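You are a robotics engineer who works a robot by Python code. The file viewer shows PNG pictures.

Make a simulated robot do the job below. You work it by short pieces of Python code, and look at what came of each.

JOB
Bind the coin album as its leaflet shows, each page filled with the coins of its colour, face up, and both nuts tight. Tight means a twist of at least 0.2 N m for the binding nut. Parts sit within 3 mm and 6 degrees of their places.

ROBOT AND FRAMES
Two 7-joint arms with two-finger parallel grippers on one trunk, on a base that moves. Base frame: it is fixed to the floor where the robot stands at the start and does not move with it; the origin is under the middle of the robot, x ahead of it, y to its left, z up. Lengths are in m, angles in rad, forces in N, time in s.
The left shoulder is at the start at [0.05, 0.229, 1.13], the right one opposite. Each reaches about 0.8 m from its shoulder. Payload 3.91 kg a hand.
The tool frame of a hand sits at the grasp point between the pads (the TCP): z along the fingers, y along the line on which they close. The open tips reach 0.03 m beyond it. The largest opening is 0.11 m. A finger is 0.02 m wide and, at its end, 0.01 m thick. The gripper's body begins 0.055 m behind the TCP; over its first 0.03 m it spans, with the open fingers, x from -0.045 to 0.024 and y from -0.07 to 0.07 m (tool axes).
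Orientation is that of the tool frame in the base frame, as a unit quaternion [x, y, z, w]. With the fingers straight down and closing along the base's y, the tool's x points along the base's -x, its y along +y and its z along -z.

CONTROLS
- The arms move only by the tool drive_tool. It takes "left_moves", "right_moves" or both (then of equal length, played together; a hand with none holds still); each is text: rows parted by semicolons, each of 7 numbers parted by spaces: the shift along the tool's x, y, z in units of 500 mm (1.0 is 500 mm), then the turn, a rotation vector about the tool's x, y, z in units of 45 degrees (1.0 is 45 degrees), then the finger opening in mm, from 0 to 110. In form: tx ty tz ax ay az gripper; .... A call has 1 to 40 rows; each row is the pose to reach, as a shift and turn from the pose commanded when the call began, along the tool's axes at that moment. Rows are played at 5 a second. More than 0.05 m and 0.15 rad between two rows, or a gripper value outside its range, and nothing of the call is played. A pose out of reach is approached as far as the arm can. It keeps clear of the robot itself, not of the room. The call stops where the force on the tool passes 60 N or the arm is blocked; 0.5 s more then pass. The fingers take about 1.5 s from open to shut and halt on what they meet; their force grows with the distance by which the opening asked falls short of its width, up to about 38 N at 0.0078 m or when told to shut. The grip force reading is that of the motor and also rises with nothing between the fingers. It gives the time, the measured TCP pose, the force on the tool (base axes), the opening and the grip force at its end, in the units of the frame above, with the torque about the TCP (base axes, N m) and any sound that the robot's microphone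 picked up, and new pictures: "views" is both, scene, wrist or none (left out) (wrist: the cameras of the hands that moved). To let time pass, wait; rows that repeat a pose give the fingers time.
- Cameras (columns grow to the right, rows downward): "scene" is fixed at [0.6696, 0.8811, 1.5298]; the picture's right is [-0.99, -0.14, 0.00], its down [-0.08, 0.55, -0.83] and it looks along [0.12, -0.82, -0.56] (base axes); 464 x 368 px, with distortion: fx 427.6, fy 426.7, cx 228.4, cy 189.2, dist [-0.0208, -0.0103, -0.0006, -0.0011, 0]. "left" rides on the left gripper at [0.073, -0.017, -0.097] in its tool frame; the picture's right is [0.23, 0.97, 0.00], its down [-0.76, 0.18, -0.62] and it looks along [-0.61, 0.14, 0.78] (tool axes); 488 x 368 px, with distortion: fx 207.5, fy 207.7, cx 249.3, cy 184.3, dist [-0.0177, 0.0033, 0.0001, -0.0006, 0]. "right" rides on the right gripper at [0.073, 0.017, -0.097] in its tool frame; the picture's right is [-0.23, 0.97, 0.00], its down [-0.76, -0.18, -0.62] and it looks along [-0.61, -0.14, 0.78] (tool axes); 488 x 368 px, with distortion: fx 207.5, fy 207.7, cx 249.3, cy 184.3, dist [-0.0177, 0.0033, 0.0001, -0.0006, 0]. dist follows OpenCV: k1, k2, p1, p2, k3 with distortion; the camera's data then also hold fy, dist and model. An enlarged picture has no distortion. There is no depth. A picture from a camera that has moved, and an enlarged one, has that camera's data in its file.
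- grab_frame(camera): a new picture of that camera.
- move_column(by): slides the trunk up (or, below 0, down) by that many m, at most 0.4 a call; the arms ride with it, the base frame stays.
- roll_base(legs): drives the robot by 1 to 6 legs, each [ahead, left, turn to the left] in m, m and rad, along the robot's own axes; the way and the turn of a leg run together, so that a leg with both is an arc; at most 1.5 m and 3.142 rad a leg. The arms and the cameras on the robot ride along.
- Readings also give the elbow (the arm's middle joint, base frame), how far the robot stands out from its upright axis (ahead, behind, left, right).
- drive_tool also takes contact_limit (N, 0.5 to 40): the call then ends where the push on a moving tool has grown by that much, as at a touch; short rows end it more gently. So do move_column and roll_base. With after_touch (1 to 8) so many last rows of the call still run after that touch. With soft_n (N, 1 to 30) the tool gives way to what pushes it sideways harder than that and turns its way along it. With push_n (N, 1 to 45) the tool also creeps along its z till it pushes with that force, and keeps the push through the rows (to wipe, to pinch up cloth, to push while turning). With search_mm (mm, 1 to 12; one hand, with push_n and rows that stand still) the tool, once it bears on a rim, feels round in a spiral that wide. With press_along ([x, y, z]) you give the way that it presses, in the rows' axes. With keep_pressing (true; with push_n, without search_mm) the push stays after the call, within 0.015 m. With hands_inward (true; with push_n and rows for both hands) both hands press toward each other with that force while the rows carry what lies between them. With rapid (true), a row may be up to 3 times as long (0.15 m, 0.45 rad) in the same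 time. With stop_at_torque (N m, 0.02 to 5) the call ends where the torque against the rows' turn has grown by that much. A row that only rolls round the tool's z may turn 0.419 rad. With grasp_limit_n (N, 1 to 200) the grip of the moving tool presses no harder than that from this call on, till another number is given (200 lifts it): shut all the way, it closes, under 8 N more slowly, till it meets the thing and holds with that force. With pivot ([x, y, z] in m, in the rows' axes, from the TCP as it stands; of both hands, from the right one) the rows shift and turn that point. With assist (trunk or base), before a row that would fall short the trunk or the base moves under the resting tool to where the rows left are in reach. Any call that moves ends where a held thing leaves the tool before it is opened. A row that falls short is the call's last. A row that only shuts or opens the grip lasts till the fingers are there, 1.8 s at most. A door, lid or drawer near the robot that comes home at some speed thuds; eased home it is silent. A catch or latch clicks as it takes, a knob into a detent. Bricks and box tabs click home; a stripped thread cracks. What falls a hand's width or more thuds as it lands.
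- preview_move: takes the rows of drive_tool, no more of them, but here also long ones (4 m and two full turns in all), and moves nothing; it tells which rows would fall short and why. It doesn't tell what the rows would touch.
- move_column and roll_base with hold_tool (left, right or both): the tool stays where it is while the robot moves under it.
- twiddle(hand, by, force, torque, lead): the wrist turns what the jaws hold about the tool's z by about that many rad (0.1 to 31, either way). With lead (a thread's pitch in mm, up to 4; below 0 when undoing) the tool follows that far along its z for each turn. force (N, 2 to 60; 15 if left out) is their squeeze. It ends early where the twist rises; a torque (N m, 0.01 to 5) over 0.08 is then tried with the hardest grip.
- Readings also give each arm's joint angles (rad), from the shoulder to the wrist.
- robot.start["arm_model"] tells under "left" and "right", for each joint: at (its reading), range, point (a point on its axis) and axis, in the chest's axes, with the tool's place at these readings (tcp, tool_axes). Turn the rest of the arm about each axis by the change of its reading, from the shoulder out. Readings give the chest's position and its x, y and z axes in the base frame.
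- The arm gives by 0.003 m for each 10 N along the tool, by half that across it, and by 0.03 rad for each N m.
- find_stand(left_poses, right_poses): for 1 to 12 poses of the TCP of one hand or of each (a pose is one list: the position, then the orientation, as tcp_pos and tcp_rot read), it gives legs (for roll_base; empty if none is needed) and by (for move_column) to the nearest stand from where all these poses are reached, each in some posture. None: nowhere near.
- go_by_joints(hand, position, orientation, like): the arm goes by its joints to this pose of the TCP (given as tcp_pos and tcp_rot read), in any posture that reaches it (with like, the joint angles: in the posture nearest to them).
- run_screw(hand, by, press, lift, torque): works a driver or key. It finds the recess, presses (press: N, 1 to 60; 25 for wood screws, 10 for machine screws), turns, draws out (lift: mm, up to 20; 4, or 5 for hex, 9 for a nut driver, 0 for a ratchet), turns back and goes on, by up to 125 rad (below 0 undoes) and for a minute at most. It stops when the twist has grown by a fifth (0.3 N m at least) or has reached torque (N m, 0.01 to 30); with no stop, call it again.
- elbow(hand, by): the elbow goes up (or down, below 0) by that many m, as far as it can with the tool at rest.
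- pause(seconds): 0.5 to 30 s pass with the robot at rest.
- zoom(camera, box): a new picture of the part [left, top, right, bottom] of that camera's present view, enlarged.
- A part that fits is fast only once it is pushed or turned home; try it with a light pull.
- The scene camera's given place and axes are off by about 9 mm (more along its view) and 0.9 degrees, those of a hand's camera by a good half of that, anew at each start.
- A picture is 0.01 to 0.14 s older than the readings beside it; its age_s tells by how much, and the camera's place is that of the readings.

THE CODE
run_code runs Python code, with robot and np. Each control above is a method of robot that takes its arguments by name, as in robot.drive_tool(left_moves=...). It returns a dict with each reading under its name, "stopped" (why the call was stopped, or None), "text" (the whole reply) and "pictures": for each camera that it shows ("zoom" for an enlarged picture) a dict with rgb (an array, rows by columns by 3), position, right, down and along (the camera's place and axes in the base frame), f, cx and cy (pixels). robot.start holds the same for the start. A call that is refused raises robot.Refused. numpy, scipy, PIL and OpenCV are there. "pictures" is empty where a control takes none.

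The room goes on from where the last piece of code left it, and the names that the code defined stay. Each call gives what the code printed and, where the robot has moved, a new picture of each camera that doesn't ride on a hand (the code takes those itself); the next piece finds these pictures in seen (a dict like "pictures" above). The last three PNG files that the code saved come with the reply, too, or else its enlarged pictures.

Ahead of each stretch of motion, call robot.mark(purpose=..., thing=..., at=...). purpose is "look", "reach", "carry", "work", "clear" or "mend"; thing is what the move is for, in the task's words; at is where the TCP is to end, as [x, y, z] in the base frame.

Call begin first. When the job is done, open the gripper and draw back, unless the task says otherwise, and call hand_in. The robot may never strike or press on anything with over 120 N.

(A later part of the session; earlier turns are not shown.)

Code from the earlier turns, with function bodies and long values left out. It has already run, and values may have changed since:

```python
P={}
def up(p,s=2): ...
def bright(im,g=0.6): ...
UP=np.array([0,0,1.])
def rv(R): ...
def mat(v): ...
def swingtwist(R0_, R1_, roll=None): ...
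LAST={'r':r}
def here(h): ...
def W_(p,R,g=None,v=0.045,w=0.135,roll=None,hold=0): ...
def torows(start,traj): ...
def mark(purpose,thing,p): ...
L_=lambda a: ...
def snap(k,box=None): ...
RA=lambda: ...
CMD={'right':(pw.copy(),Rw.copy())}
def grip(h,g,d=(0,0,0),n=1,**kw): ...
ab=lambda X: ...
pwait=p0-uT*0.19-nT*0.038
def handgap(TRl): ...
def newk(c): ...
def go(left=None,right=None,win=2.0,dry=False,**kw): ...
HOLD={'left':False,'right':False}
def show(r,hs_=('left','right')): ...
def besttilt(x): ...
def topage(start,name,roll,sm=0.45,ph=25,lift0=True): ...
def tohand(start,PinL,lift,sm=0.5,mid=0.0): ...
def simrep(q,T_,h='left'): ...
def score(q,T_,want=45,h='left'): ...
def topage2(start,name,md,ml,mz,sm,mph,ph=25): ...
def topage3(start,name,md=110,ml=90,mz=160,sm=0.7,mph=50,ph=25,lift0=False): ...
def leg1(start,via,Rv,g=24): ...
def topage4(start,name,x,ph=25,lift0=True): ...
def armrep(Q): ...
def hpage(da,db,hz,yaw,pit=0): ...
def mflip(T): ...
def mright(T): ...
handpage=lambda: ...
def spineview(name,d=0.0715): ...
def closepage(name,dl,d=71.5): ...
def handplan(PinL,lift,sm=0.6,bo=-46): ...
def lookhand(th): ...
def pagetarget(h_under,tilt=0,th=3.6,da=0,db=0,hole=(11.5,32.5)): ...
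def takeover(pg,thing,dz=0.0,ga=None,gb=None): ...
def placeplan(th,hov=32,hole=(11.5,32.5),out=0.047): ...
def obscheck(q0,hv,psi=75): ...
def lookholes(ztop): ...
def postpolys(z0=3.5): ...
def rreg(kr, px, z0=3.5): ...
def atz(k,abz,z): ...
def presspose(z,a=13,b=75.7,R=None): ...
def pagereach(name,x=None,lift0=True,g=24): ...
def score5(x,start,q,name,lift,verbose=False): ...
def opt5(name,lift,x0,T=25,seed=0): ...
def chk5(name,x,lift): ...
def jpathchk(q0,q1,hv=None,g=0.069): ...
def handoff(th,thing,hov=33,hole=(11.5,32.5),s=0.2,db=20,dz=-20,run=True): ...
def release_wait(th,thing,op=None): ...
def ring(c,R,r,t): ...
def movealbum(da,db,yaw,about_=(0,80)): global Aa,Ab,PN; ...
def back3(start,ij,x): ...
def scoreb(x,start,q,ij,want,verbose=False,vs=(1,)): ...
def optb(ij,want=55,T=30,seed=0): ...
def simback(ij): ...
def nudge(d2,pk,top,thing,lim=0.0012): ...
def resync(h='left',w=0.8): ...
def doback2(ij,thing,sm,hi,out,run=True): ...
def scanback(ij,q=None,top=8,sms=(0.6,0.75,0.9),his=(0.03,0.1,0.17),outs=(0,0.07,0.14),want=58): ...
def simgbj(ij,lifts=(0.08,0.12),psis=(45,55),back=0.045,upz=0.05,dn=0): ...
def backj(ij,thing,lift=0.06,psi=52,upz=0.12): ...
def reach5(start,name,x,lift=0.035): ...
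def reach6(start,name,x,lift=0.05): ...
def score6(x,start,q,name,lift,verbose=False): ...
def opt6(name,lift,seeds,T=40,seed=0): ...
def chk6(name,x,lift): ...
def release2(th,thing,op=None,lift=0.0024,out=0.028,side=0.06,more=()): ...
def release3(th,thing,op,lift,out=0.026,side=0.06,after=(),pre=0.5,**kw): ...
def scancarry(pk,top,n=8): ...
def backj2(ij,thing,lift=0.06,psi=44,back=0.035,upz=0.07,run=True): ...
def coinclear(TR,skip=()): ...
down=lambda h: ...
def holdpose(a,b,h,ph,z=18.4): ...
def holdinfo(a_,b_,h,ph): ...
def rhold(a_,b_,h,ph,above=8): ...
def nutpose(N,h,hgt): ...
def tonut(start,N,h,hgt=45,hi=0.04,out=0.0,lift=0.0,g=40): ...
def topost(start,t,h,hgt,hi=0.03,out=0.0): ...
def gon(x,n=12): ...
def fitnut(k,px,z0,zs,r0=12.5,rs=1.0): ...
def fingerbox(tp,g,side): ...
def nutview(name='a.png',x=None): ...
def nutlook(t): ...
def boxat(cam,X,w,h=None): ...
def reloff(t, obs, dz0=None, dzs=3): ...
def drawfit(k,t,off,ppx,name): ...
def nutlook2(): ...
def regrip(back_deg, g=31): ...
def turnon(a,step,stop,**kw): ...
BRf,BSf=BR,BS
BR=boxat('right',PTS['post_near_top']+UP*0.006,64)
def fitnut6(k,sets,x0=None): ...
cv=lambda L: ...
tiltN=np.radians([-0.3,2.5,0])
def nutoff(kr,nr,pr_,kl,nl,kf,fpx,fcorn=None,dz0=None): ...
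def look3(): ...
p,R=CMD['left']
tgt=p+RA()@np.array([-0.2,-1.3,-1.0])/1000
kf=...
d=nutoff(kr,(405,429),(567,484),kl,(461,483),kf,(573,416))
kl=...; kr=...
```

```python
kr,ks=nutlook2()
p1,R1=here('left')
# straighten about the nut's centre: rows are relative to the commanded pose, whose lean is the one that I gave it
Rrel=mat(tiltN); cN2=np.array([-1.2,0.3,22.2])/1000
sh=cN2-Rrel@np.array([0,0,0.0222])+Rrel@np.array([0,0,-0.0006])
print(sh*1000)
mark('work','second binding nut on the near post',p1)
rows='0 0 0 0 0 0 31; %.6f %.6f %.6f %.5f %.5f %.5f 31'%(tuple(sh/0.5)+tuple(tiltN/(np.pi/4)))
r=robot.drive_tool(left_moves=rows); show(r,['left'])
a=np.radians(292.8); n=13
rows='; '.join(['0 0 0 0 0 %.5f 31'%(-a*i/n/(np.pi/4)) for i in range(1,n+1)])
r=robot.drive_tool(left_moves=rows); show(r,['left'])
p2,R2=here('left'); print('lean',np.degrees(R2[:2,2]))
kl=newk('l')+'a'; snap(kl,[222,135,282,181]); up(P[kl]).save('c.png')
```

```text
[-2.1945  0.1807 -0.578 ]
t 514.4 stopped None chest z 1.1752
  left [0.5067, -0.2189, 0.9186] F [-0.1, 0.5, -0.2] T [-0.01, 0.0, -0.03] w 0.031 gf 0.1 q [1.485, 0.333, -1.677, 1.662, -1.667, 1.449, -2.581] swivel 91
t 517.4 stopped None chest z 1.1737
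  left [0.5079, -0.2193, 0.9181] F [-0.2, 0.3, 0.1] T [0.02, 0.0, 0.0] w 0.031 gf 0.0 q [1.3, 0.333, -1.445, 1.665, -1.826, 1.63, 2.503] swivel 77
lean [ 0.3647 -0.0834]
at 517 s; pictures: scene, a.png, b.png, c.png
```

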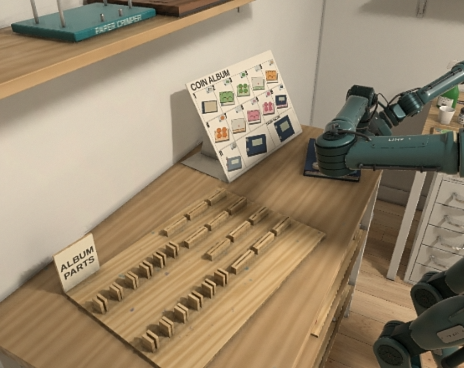

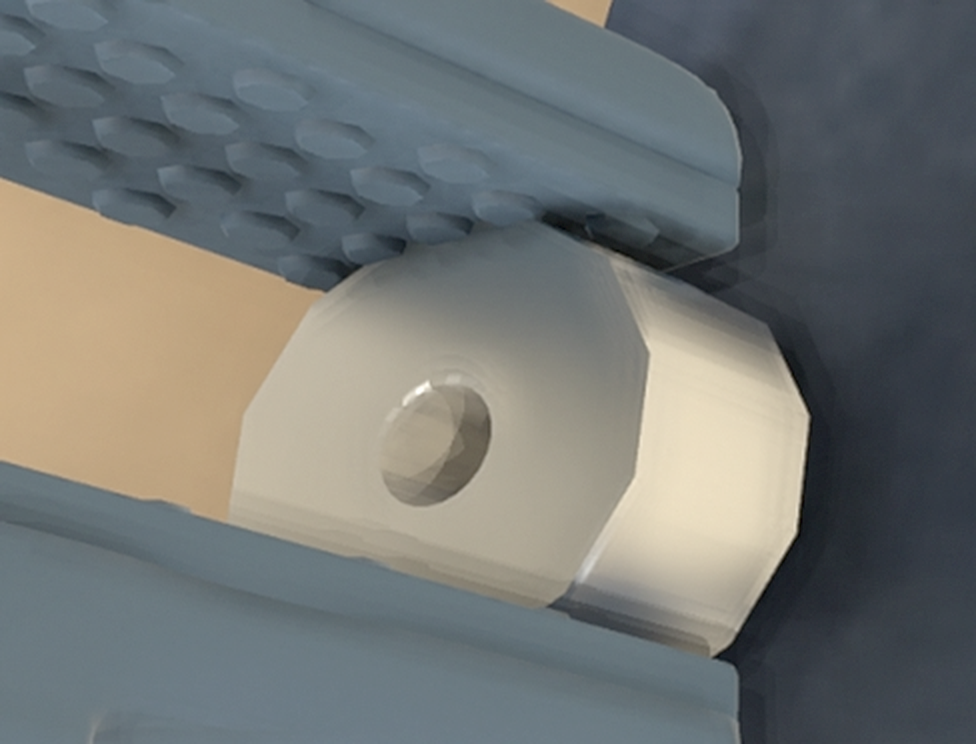

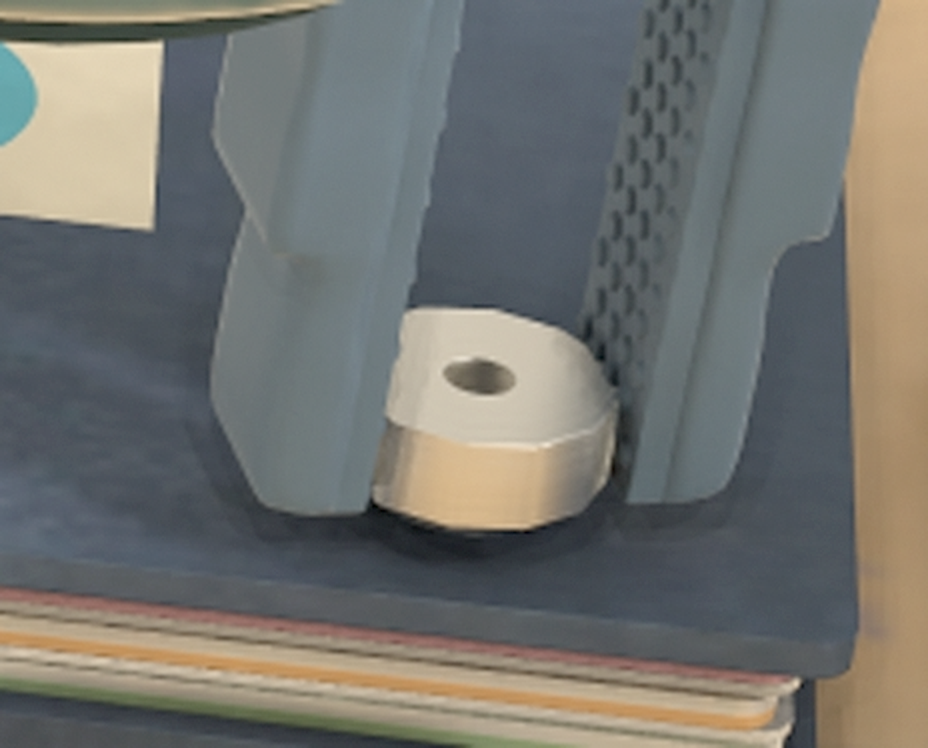

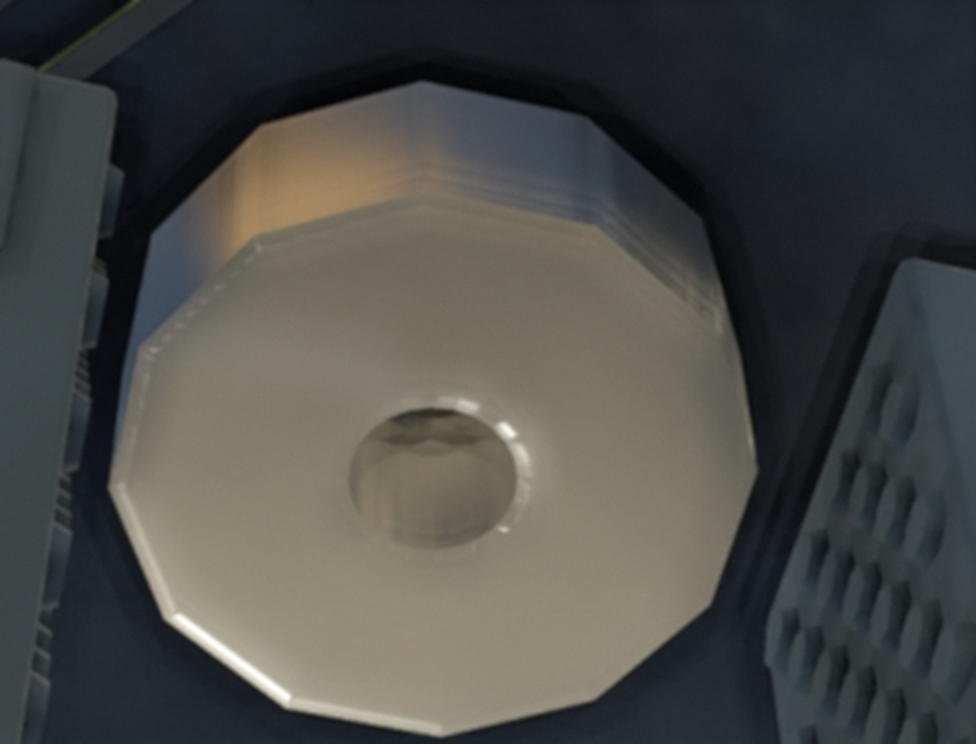

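```python
x=fitnut6(kl,{'out':[(425,192),(252,237),(138,346),(109,488),(165,620),(286,709),(441,738),(594,700),(711,604),(758,468),(603,222)],'bot':[(423,80),(259,127),(150,237),(586,115),(704,217)]})
def stroke(a=np.radians(300),n=13,stop=0.25,**kw):
    p0,R0=here('left'); lead=0.001*a/(2*np.pi)
    rows=['0 0 0 0 0 0 0']+['0 0 %.6f 0 0 %.5f 0'%(lead*i/n/0.5,a*i/n/(np.pi/4)) for i in range(1,n+1)]
    r=robot.drive_tool(left_moves='; '.join(rows),stop_at_torque=stop,**kw); show(r,['left'])
    p1,R1=here('left'); print('moved',((p1-p0)*1000).round(1), np.degrees(rv(R1@R0.T)).round(1),'right F',r['right_wrist_force']); return r
mark('work','second binding nut on the near post',p2-UP*0.001)
try:
    r=stroke(grasp_limit_n=18)
except robot.Refused as e: print('refused',e)
kr,ks=nutlook2()
```

```text
centre [ 0.94 -1.3  18.4 ] turn 15.3 tilt [1.  0.2] sd [0.2 0.2] [0.55 0.13 0.87] R [12.76 12.25  8.97] rms 1.03
t 521.1 stopped None chest z 1.1737
  left [0.5072, -0.2182, 0.9173] F [-1.3, 1.7, -0.4] T [0.01, 0.01, 0.03] w 0.025 gf 18.5 q [1.482, 0.332, -1.67, 1.66, -1.667, 1.457, -2.707] swivel 91
moved [-0.5  0.6 -2.9] [ 0.2  0.  59.8] right F [0.6, 0.3, 11.0]
at 521 s; pictures: scene, a.png, b.png
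```

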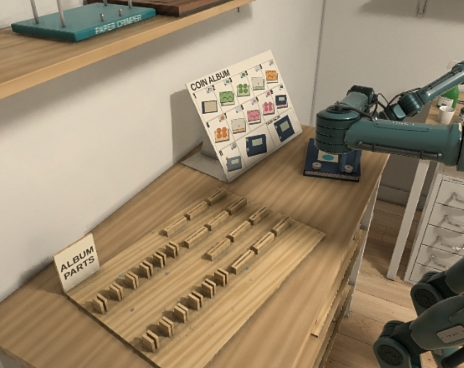

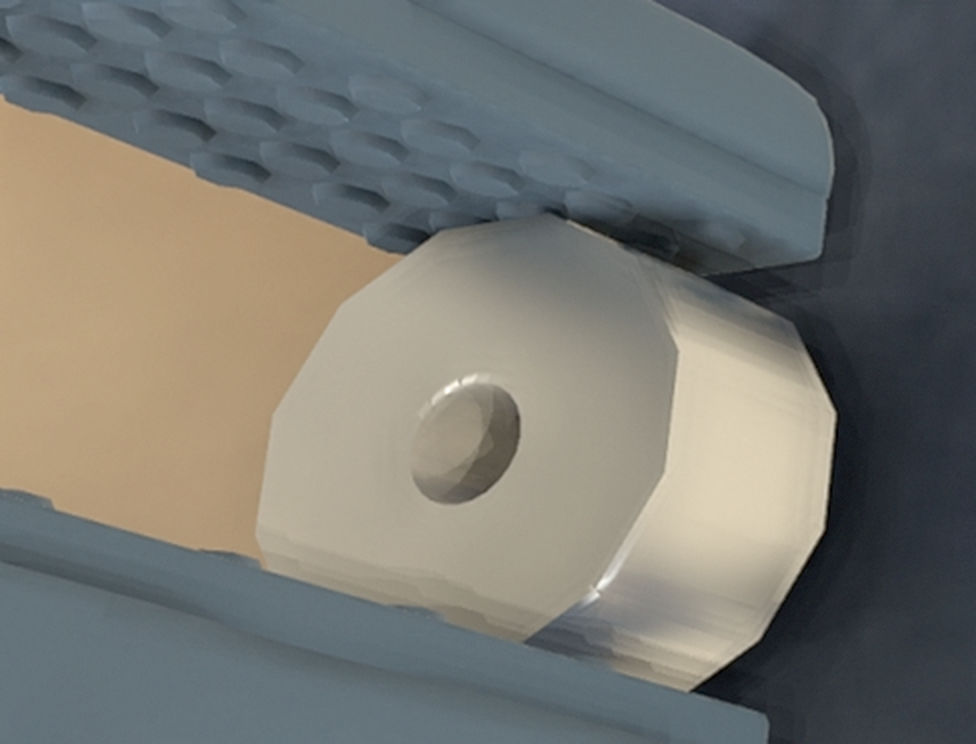

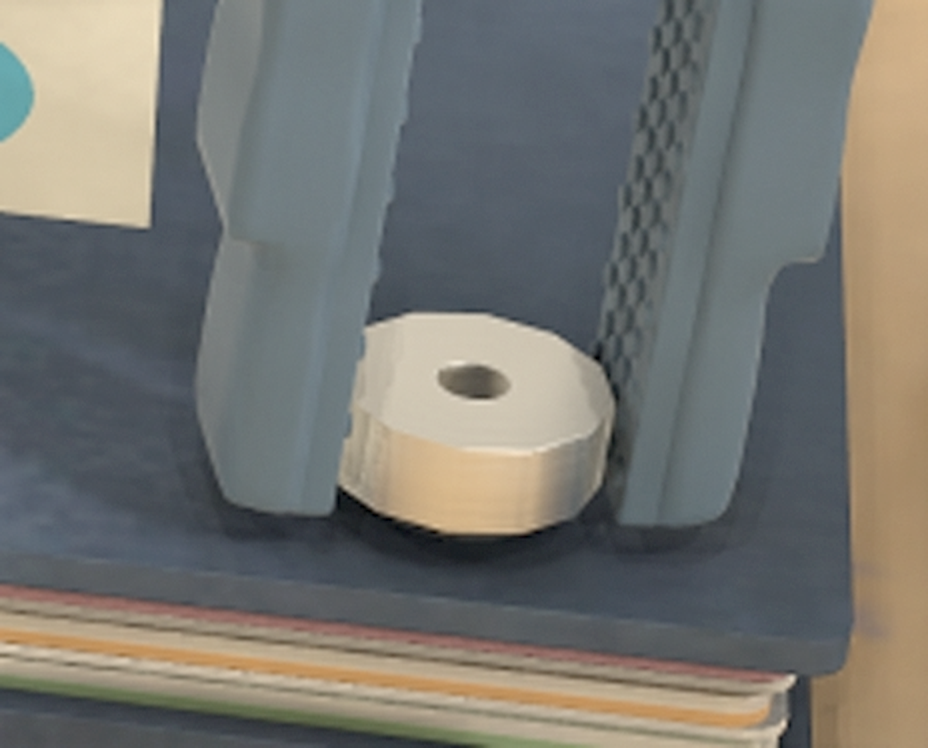

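```python
def back(a=np.radians(300),n=13,up_=0.0005,g=31):
    rows=['0 0 0 0 0 0 %d'%g]+['0 0 %.6f 0 0 %.5f %d'%(-up_*i/n/0.5,-a*i/n/(np.pi/4),g) for i in range(1,n+1)]
    r=robot.drive_tool(left_moves='; '.join(rows)); show(r,['left']); return r
for i in range(2):
    r=back()
    if r['stopped']: break
    r=stroke()
    if r['stopped']: break
kr,ks=nutlook2()
kl=newk('l')+'a'; snap(kl,[222,135,282,181]); up(P[kl]).save('c.png')
```

```text
t 524.6 stopped None chest z 1.1736
  left [0.5084, -0.2193, 0.917] F [-0.5, 0.1, -0.2] T [-0.02, 0.0, 0.0] w 0.0309 gf 0.1 q [1.302, 0.33, -1.449, 1.66, -1.826, 1.63, 2.499] swivel 78
t 528.3 stopped None chest z 1.1736
  left [0.5082, -0.219, 0.917] F [0.5, -1.3, -0.2] T [-0.01, 0.02, 0.03] w 0.0231 gf 16.4 q [1.482, 0.335, -1.67, 1.662, -1.667, 1.452, -2.705] swivel 91
moved [ 0.1  2.  -0.9] [-0.1  0.2 60.1] right F [1.0, 0.1, 9.8]
t 531.7 stopped None chest z 1.169
  left [0.5074, -0.2185, 0.9174] F [0.4, -0.6, 0.3] T [0.02, 0.0, -0.02] w 0.0316 gf 0.2 q [1.307, 0.335, -1.447, 1.667, -1.815, 1.627, 2.503] swivel 78
t 535.4 stopped None chest z 1.169
  left [0.5071, -0.2178, 0.916] F [1.1, 2.3, -0.5] T [0.04, 0.03, 0.04] w 0.0247 gf 18.3 q [1.484, 0.333, -1.667, 1.662, -1.665, 1.461, -2.709] swivel 91
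moved [-1.8 -0.  -0.8] [ 0.3 -0.1 59.8] right F [0.3, -0.2, 8.9]
at 535 s; pictures: scene, a.png, b.png, c.png
```

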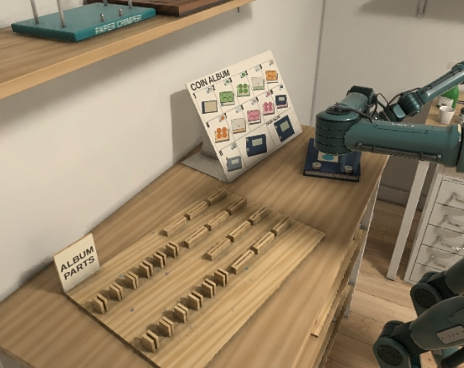

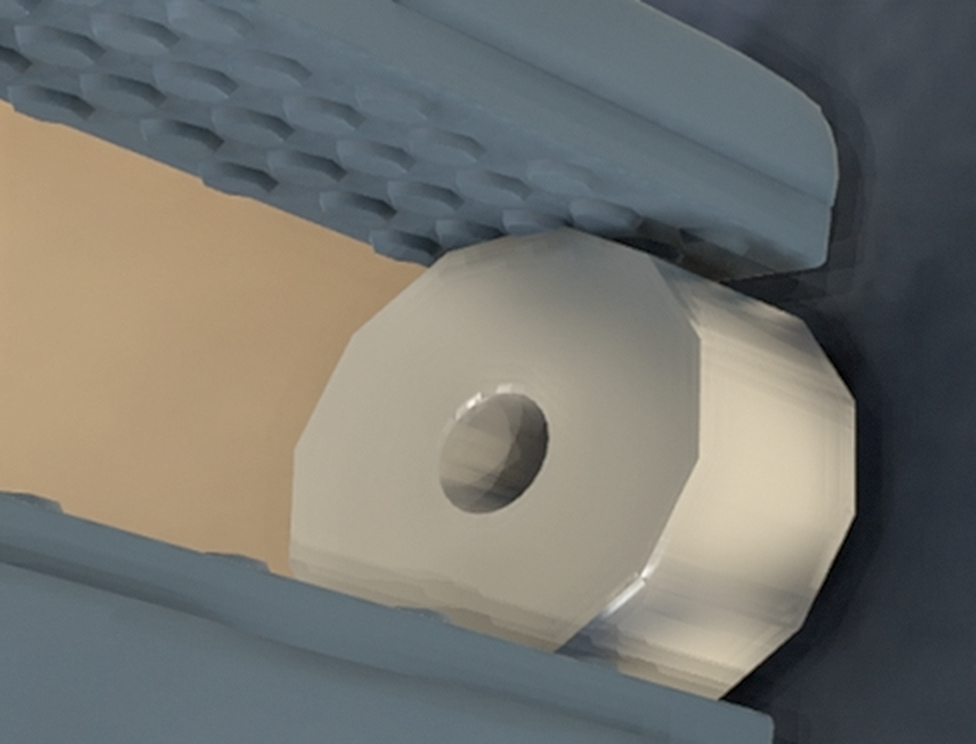

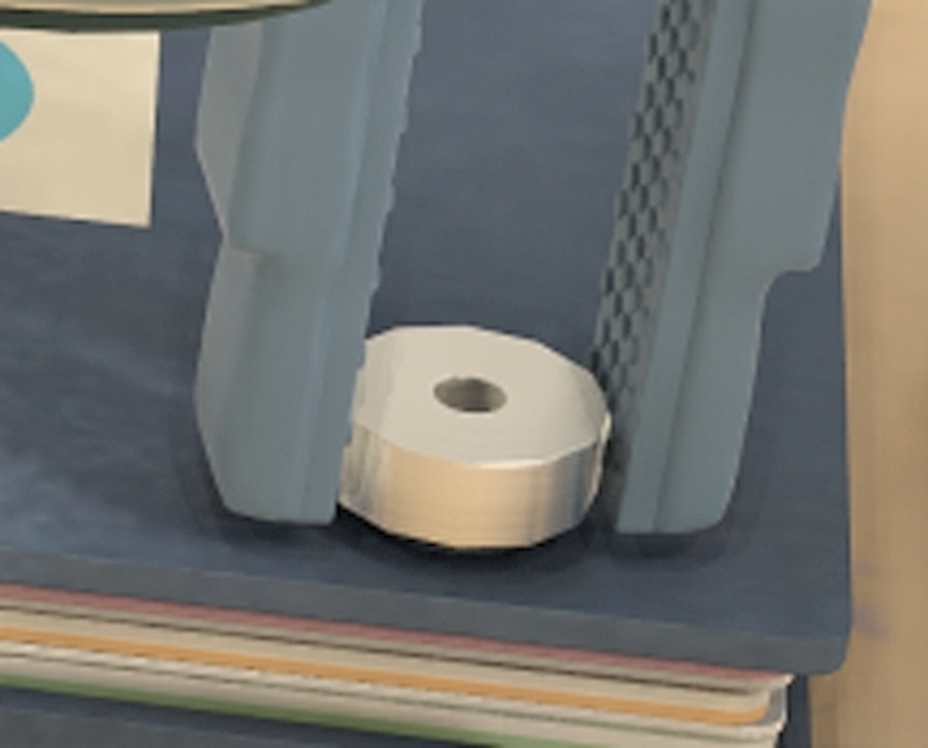

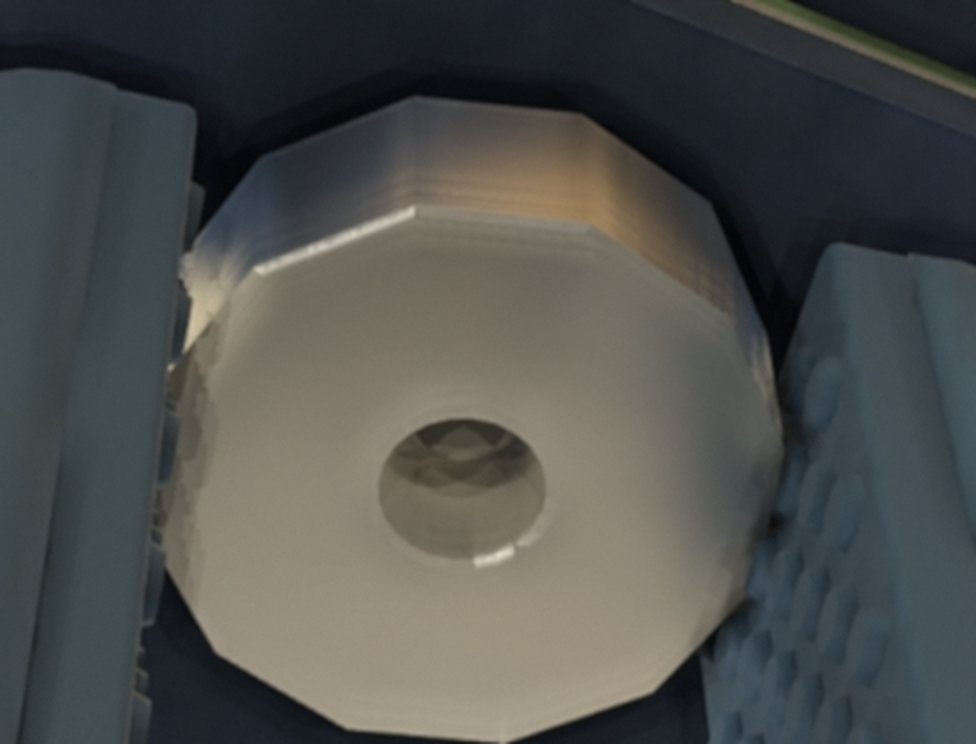

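```python
r=back(a=np.radians(304),up_=0.0008)
if not r['stopped']: r=stroke(a=np.radians(304),n=27,stop=0.2)
kr,ks=nutlook2()
kl=newk('l')+'a'; snap(kl,[222,135,282,181]); up(P[kl]).save('c.png')
print([l for l in r['text'].split('\n') if 'allow' in l or 'press' in l])
```

```text
t 538.8 stopped None chest z 1.1709
  left [0.5079, -0.2187, 0.9173] F [0.5, 0.0, -1.4] T [0.03, 0.01, 0.0] w 0.0308 gf 0.0 q [1.311, 0.332, -1.45, 1.66, -1.81, 1.63, 2.569] swivel 78
t 546.2 stopped None chest z 1.1709
  left [0.5078, -0.2185, 0.917] F [1.3, -1.1, 1.5] T [0.0, 0.02, 0.13] w 0.0232 gf 17.2 q [1.485, 0.335, -1.665, 1.663, -1.663, 1.459, -2.705] swivel 91
moved [-0.1 -1.4 -0. ] [-0.1 -0.3 56.2] right F [-0.3, -0.2, 9.7]
['right_still pressing with: 10', "left joints allow a turn about the tool's z of: [0.175, -5.76]"]
at 546 s; pictures: scene, a.png, b.png, c.png
```

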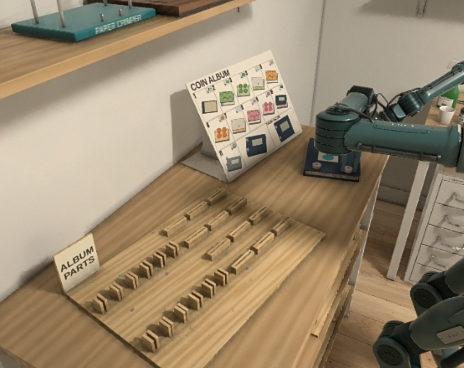

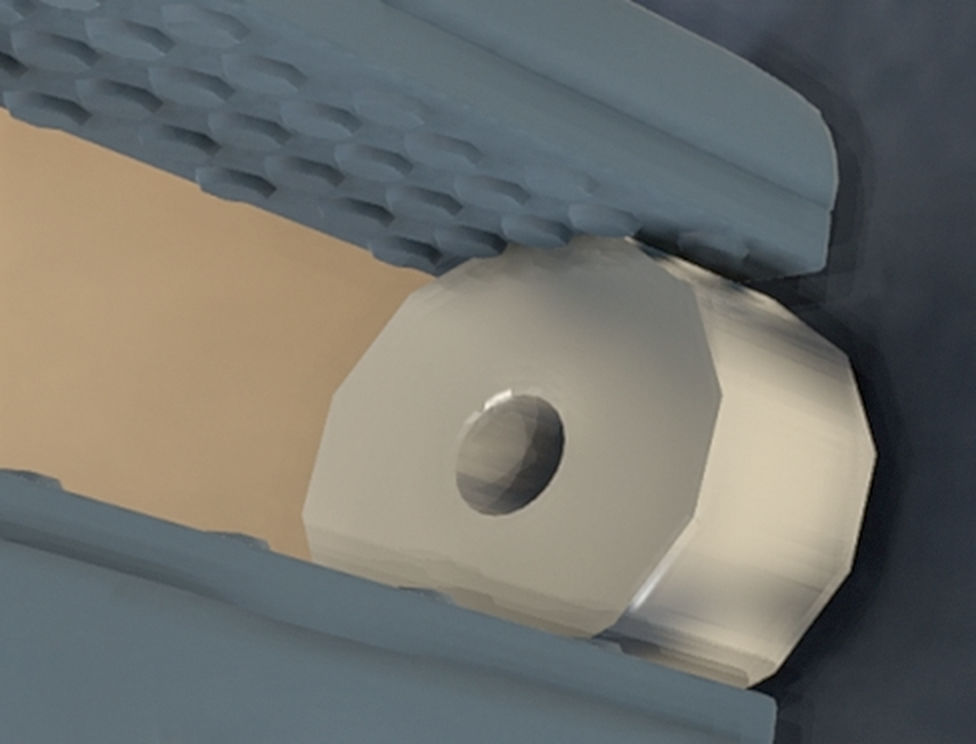

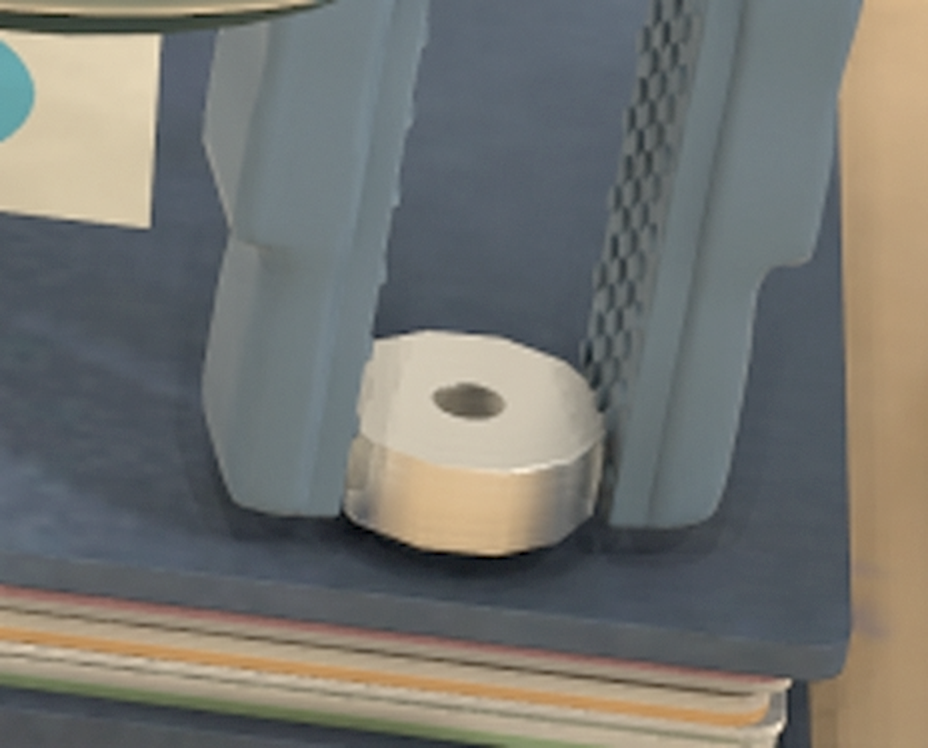

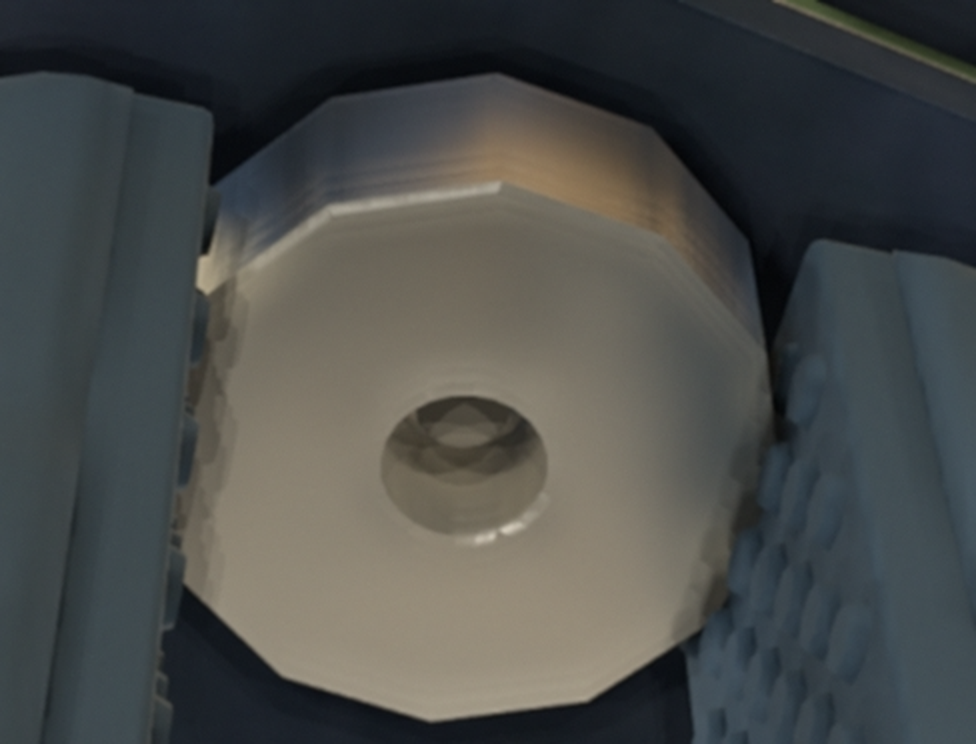

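```python
mark('work','tighten the binding nut on the near post',here('left')[0])
r=back(a=np.pi,n=8,up_=0.0)
if not r['stopped']:
    r=robot.drive_tool(left_moves='0 0 0 0 0 0 0',grasp_limit_n=200); show(r,['left'])
    r=turnon(2.4,0.0601,0.33)
kr,ks=nutlook2()
kl=newk('l')+'a'; snap(kl,[222,135,282,181]); up(P[kl]).save('c.png')
```

```text
t 548.6 stopped None chest z 1.1658
  left [0.5074, -0.2191, 0.9179] F [0.7, 0.1, -0.3] T [-0.03, 0.0, 0.02] w 0.0312 gf 0.1 q [1.422, 0.34, -1.574, 1.665, -1.71, 1.531, 0.426] swivel 86
t 549.4 stopped None chest z 1.1658
  left [0.5067, -0.2186, 0.9175] F [-0.3, -0.3, 0.3] T [0.0, 0.03, 0.05] w 0.023 gf 38.2 q [1.422, 0.342, -1.574, 1.667, -1.712, 1.529, 0.424] swivel 86
t 557.8 stopped stopped in row 40 (left hand): the torque grew by the amount asked; the commanded pose is now the measured one chest z 1.1657
  left [0.5069, -0.2186, 0.9171] F [0.8, -0.9, 0.6] T [-0.04, -0.03, -0.04] w 0.0231 gf 37.6 q [1.478, 0.339, -1.644, 1.667, -1.667, 1.477, -1.859] swivel 90
  right [0.4783, -0.3737, 0.9101] F [0.1, 0.1, 9.6] T [0.02, -0.14, 0.02] w 0.0001 gf 29.7 q [1.48, 0.915, -1.93, 2.0, 0.592, -0.463, -2.211] swivel 101
  NOTE ['stopped in row 40 (left hand): the torque grew by the amount asked; the commanded pose is now the measured one']
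moved [-0.6  0.5 -0. ] [  -0.2   -0.1 -131.2]
at 558 s; pictures: scene, a.png, b.png, c.png
```

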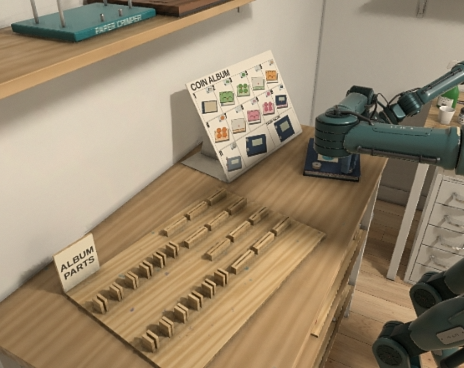

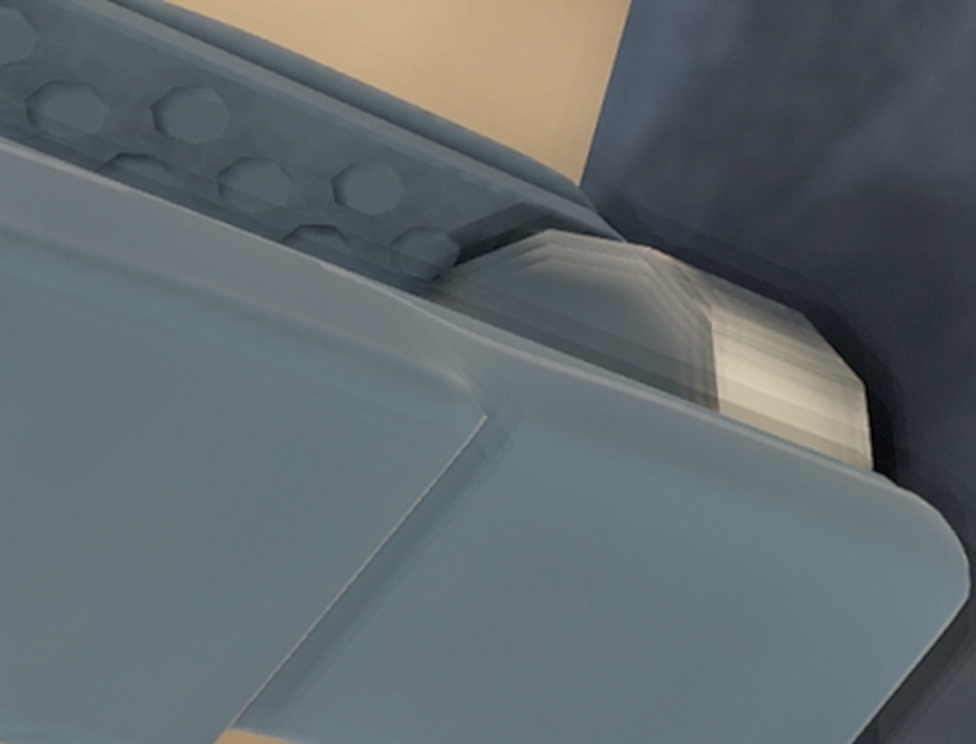

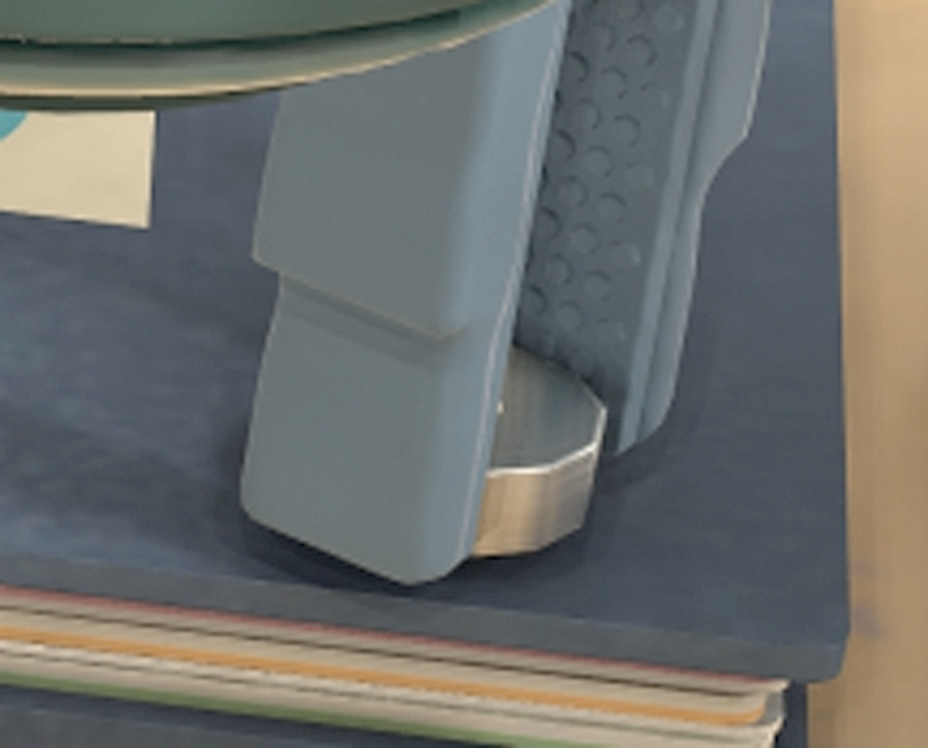

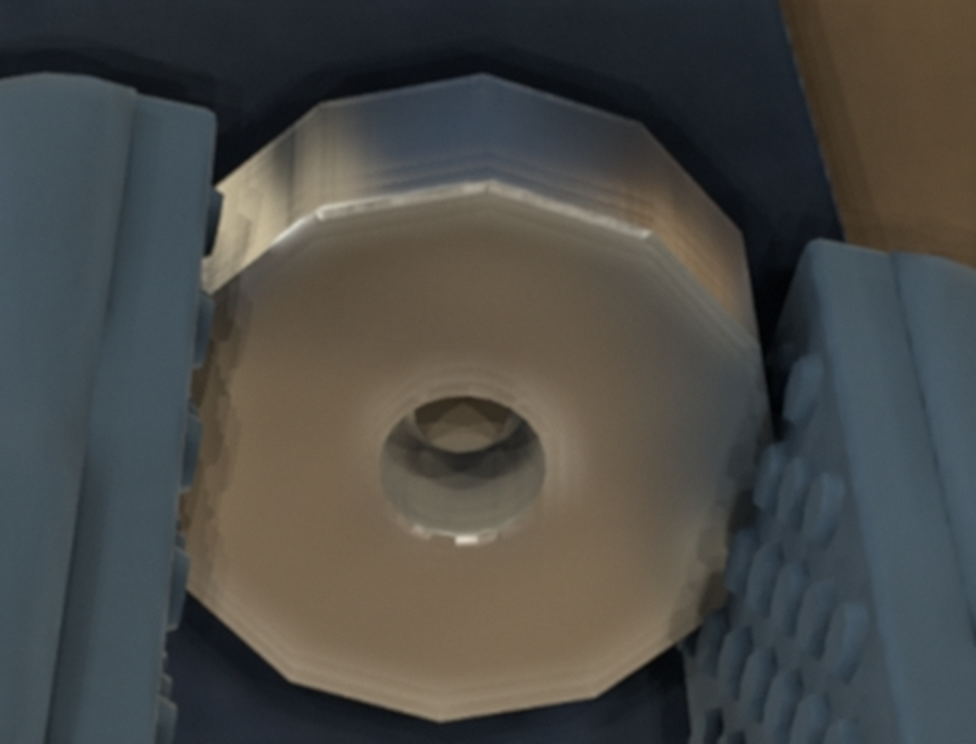

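```python
r=turnon(0.16,0.02,0.42)
kl=newk('l')+'a'; snap(kl,[222,135,282,181]); up(P[kl]).save('c.png')
print(pwait if 'pwait' in globals() else None)
```

```text
t 558.6 stopped stopped in row 3 (left hand): the torque grew by the amount asked; the commanded pose is now the measured one chest z 1.1658
  left [0.5072, -0.2186, 0.9171] F [1.7, -1.7, 0.0] T [-0.04, -0.03, 0.05] w 0.0231 gf 38.7 q [1.478, 0.34, -1.644, 1.669, -1.669, 1.475, -1.866] swivel 90
  right [0.4783, -0.3737, 0.9101] F [0.7, 1.2, 9.0] T [0.01, -0.15, 0.02] w 0.0001 gf 29.1 q [1.48, 0.915, -1.93, 2.0, 0.592, -0.464, -2.211] swivel 101
  NOTE ['stopped in row 3 (left hand): the torque grew by the amount asked; the commanded pose is now the measured one']
moved [ 0.5 -0.3  0. ] [-0.  -0.  -0.4]
[ 0.3666 -0.3926  0.92  ]
at 559 s; pictures: scene, c.png
```

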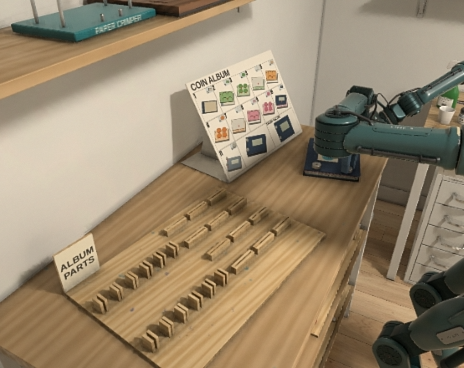

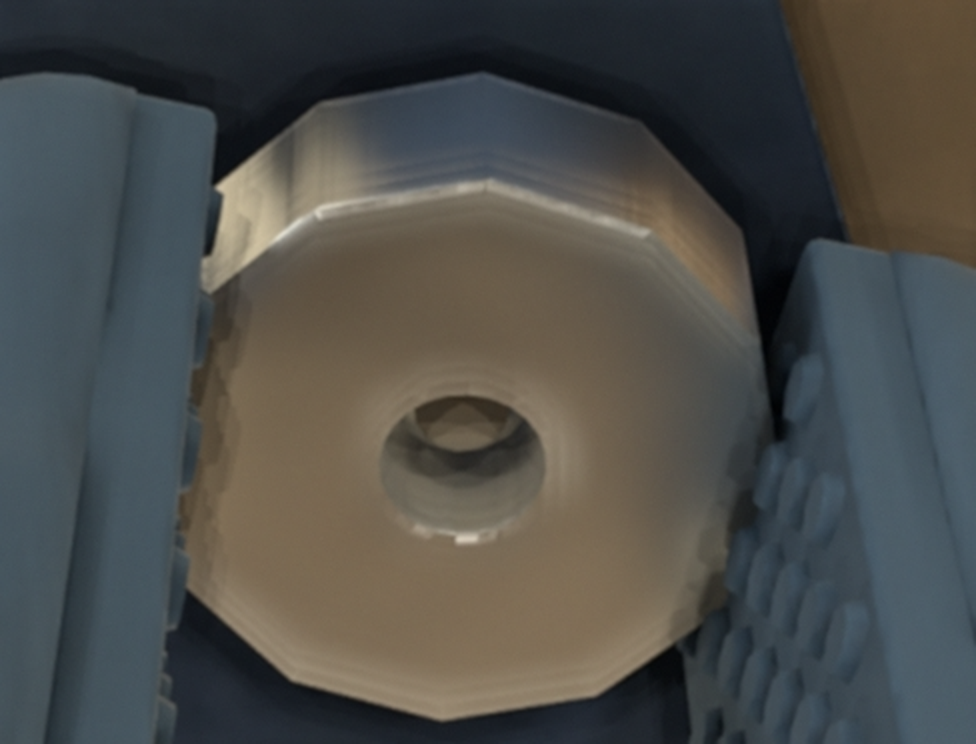

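```python
p1,R1=here('left'); CMD['left']=(np.array([0.5072,-0.2186,0.9171]),R1); HOLD['left']=False
mark('clear','binding nut on the near post',p1+UP*0.02)
grip('left',35)
p0,R0_=CMD['left']; pt=np.array([0.5972,-0.2228,0.9183]); Rt=down(-130.55); f,_,tw=swingtwist(R0_,Rt); print(np.degrees(tw))
Wl=[W_(p0+UP*0.02,f(0.15),35,v=0.015,w=0.145),W_((p0+pt)/2+UP*0.028,f(0.5),35,w=0.145),W_(pt+UP*0.018,f(0.88),35,w=0.145),W_(pt,Rt,35,v=0.012,w=0.145)]
TR=go(left=Wl,dry=True)['left']; print(handgap(TR)); print([ (ab(p).round(0)) for p,R,g in TR])
mark('reach','binding nut on the far post',pt)
r=go(left=Wl,contact_limit=None) if False else go(left=Wl)
kl=newk('l')+'a'; snap(kl,[222,135,282,181]); up(P[kl]).save('c.png')
ks='s_f%d'%len(P); snap(ks,BSf); bright(up(P[ks]),0.7).save('b.png')
```

```text
t 559.2 stopped None chest z 1.1658
  left [0.5067, -0.2181, 0.9175] F [0.3, 0.2, -0.3] T [-0.02, -0.02, 0.01] w 0.0352 gf 0.0 q [1.478, 0.342, -1.644, 1.67, -1.669, 1.475, -1.864] swivel 90
-85.67989201918414
13 rows; every row is in reach
49
[array([12., 28., 57.]), array([12., 29., 65.]), array([12., 34., 73.]), array([12., 45., 76.]), array([11., 57., 79.]), array([11., 69., 80.]), array([11., 80., 80.]), array([10., 91., 78.]), array([ 10., 103.,  76.]), array([ 10., 112.,  73.]), array([ 10., 118.,  65.]), array([ 10., 118.,  58.]), array([ 10., 118.,  54.])]
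t 562.2 stopped None chest z 1.1658
  left [0.5981, -0.2229, 0.9186] F [0.0, -0.8, -0.1] T [-0.04, -0.01, -0.02] w 0.0352 gf 0.1 q [1.461, 0.361, -1.593, 1.395, -1.665, 1.497, -0.668] swivel 88
  left rows 13, miss mm [1.8 0.7 0.5] deg [ 0.2  -0.29 -0.04]
at 562 s; pictures: scene, c.png, b.png
```

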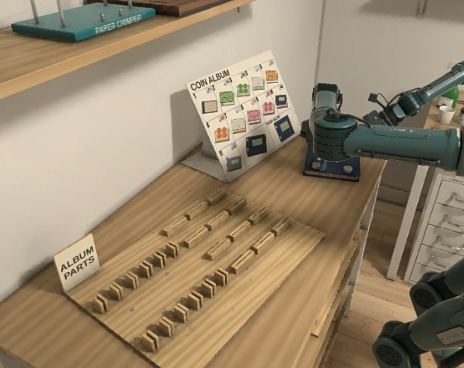

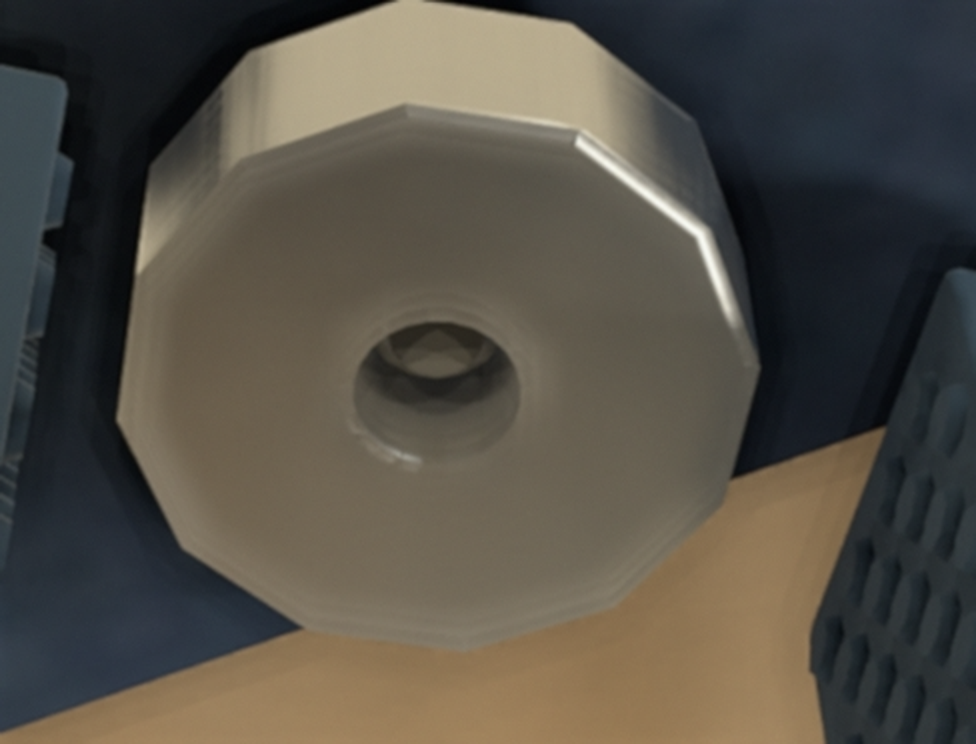

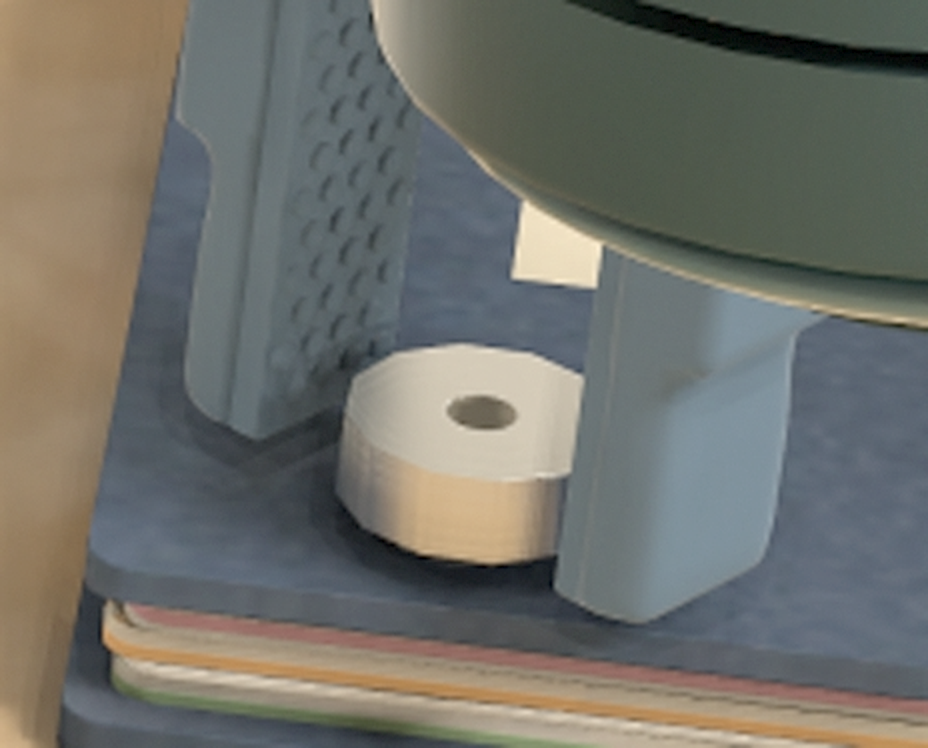

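```python
x=fitnut6(kl,{'out':[(407,102),(579,128),(708,232),(761,369),(724,501),(615,607),(466,652),(305,631),(183,550),(117,419),(137,275),(243,159)],'bot':[(247,53),(148,169),(573,22),(698,120)]})
p,R=CMD['left']; tgt=p+R@np.array([min(x[0]-1.0,2.5),x[1]+0.3,0])/1000
mark('work','tighten the binding nut on the far post',tgt)
r=robot.drive_tool(left_moves=torows((p,R),[(tgt,R,31),(tgt,R,0)])); show(r,['left']); CMD['left']=(tgt,R)
r=turnon(0.6,0.02,0.42)
kl=newk('l')+'a'; snap(kl,[222,135,282,181]); up(P[kl]).save('c.png')
```

```text
centre [ 2.95 -1.64 21.43] turn 11.5 tilt [0.5 0.7] sd [0.2 0.2] [0.54 0.13 0.9 ] R [12.76 12.25  8.99] rms 1.15
t 562.9 stopped None chest z 1.1658
  left [0.5978, -0.2241, 0.918] F [2.2, 1.7, 1.2] T [0.05, 0.0, 0.04] w 0.024 gf 38.3 q [1.461, 0.354, -1.592, 1.382, -1.66, 1.499, -0.672] swivel 88
t 569.9 stopped None chest z 1.1658
  left [0.5986, -0.2249, 0.9177] F [2.2, -1.9, 0.8] T [0.0, -0.01, 0.25] w 0.0231 gf 38.4 q [1.468, 0.356, -1.602, 1.389, -1.656, 1.485, -1.255] swivel 89
  right [0.4781, -0.3738, 0.9101] F [-0.1, 0.1, 8.8] T [0.03, -0.18, 0.02] w 0.0001 gf 29.9 q [1.478, 0.915, -1.93, 2.0, 0.592, -0.463, -2.211] swivel 101
moved [ 0.  -0.1  0.1] [ -0.2  -0.2 -33.8]
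at 570 s; pictures: scene, c.png
```

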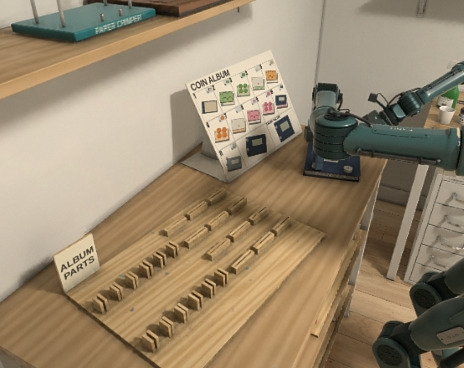

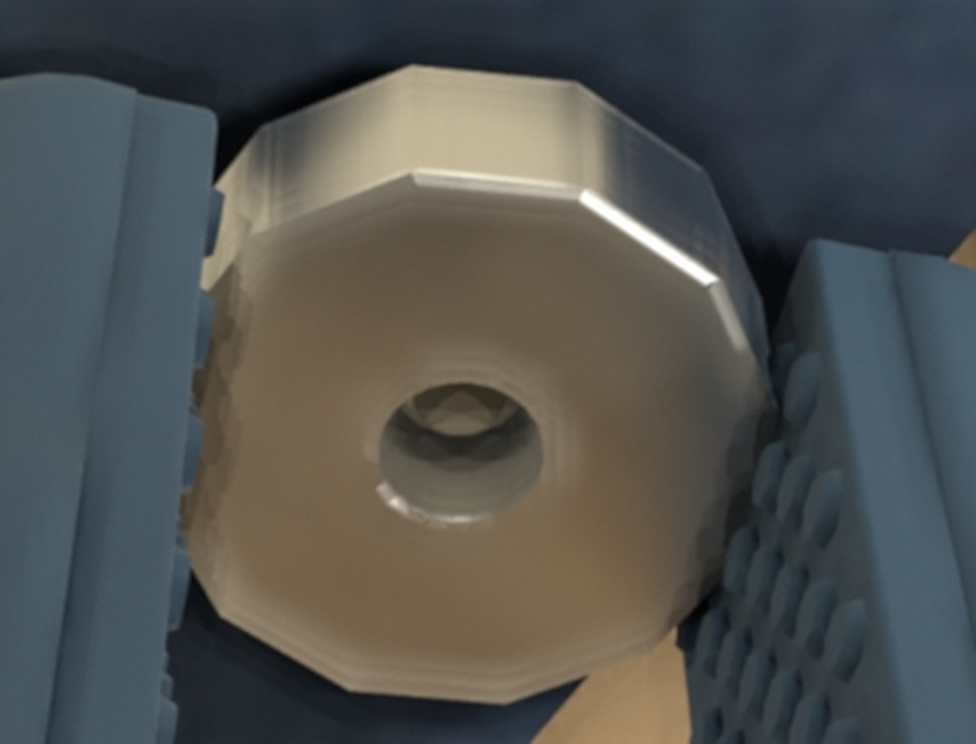

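```python
x=fitnut6(kl,{'out':[(413,168),(586,189),(718,280),(507,704),(349,691),(220,614),(247,236)],'bot':[(413,65),(578,81),(709,172),(261,126)]})
r=turnon(0.8,0.02,0.2)
kl=newk('l')+'a'; snap(kl,[222,135,282,181]); up(P[kl]).save('c.png')
```

```text
centre [ 0.73 -0.17 20.96] turn 7.8 tilt [-0.4  1. ] sd [0.3 0.3] [0.56 0.15 0.91] R [12.76 12.25  8.91] rms 1.13
t 571.1 stopped stopped in row 4 (left hand): the torque grew by the amount asked; the commanded pose is now the measured one chest z 1.1658
  left [0.5986, -0.2249, 0.9177] F [1.3, -2.0, -0.7] T [-0.02, -0.04, -0.05] w 0.0232 gf 38.0 q [1.468, 0.356, -1.602, 1.388, -1.653, 1.487, -1.293] swivel 89
  right [0.4782, -0.3737, 0.9101] F [-0.8, -0.1, 10.0] T [0.03, -0.16, -0.02] w 0.0001 gf 29.1 q [1.48, 0.915, -1.93, 2.0, 0.592, -0.464, -2.211] swivel 101
  NOTE ['stopped in row 4 (left hand): the torque grew by the amount asked; the commanded pose is now the measured one']
moved [-1.  -0.2 -1.2] [ 0.   0.3 -2.1]
at 571 s; pictures: scene, c.png
```

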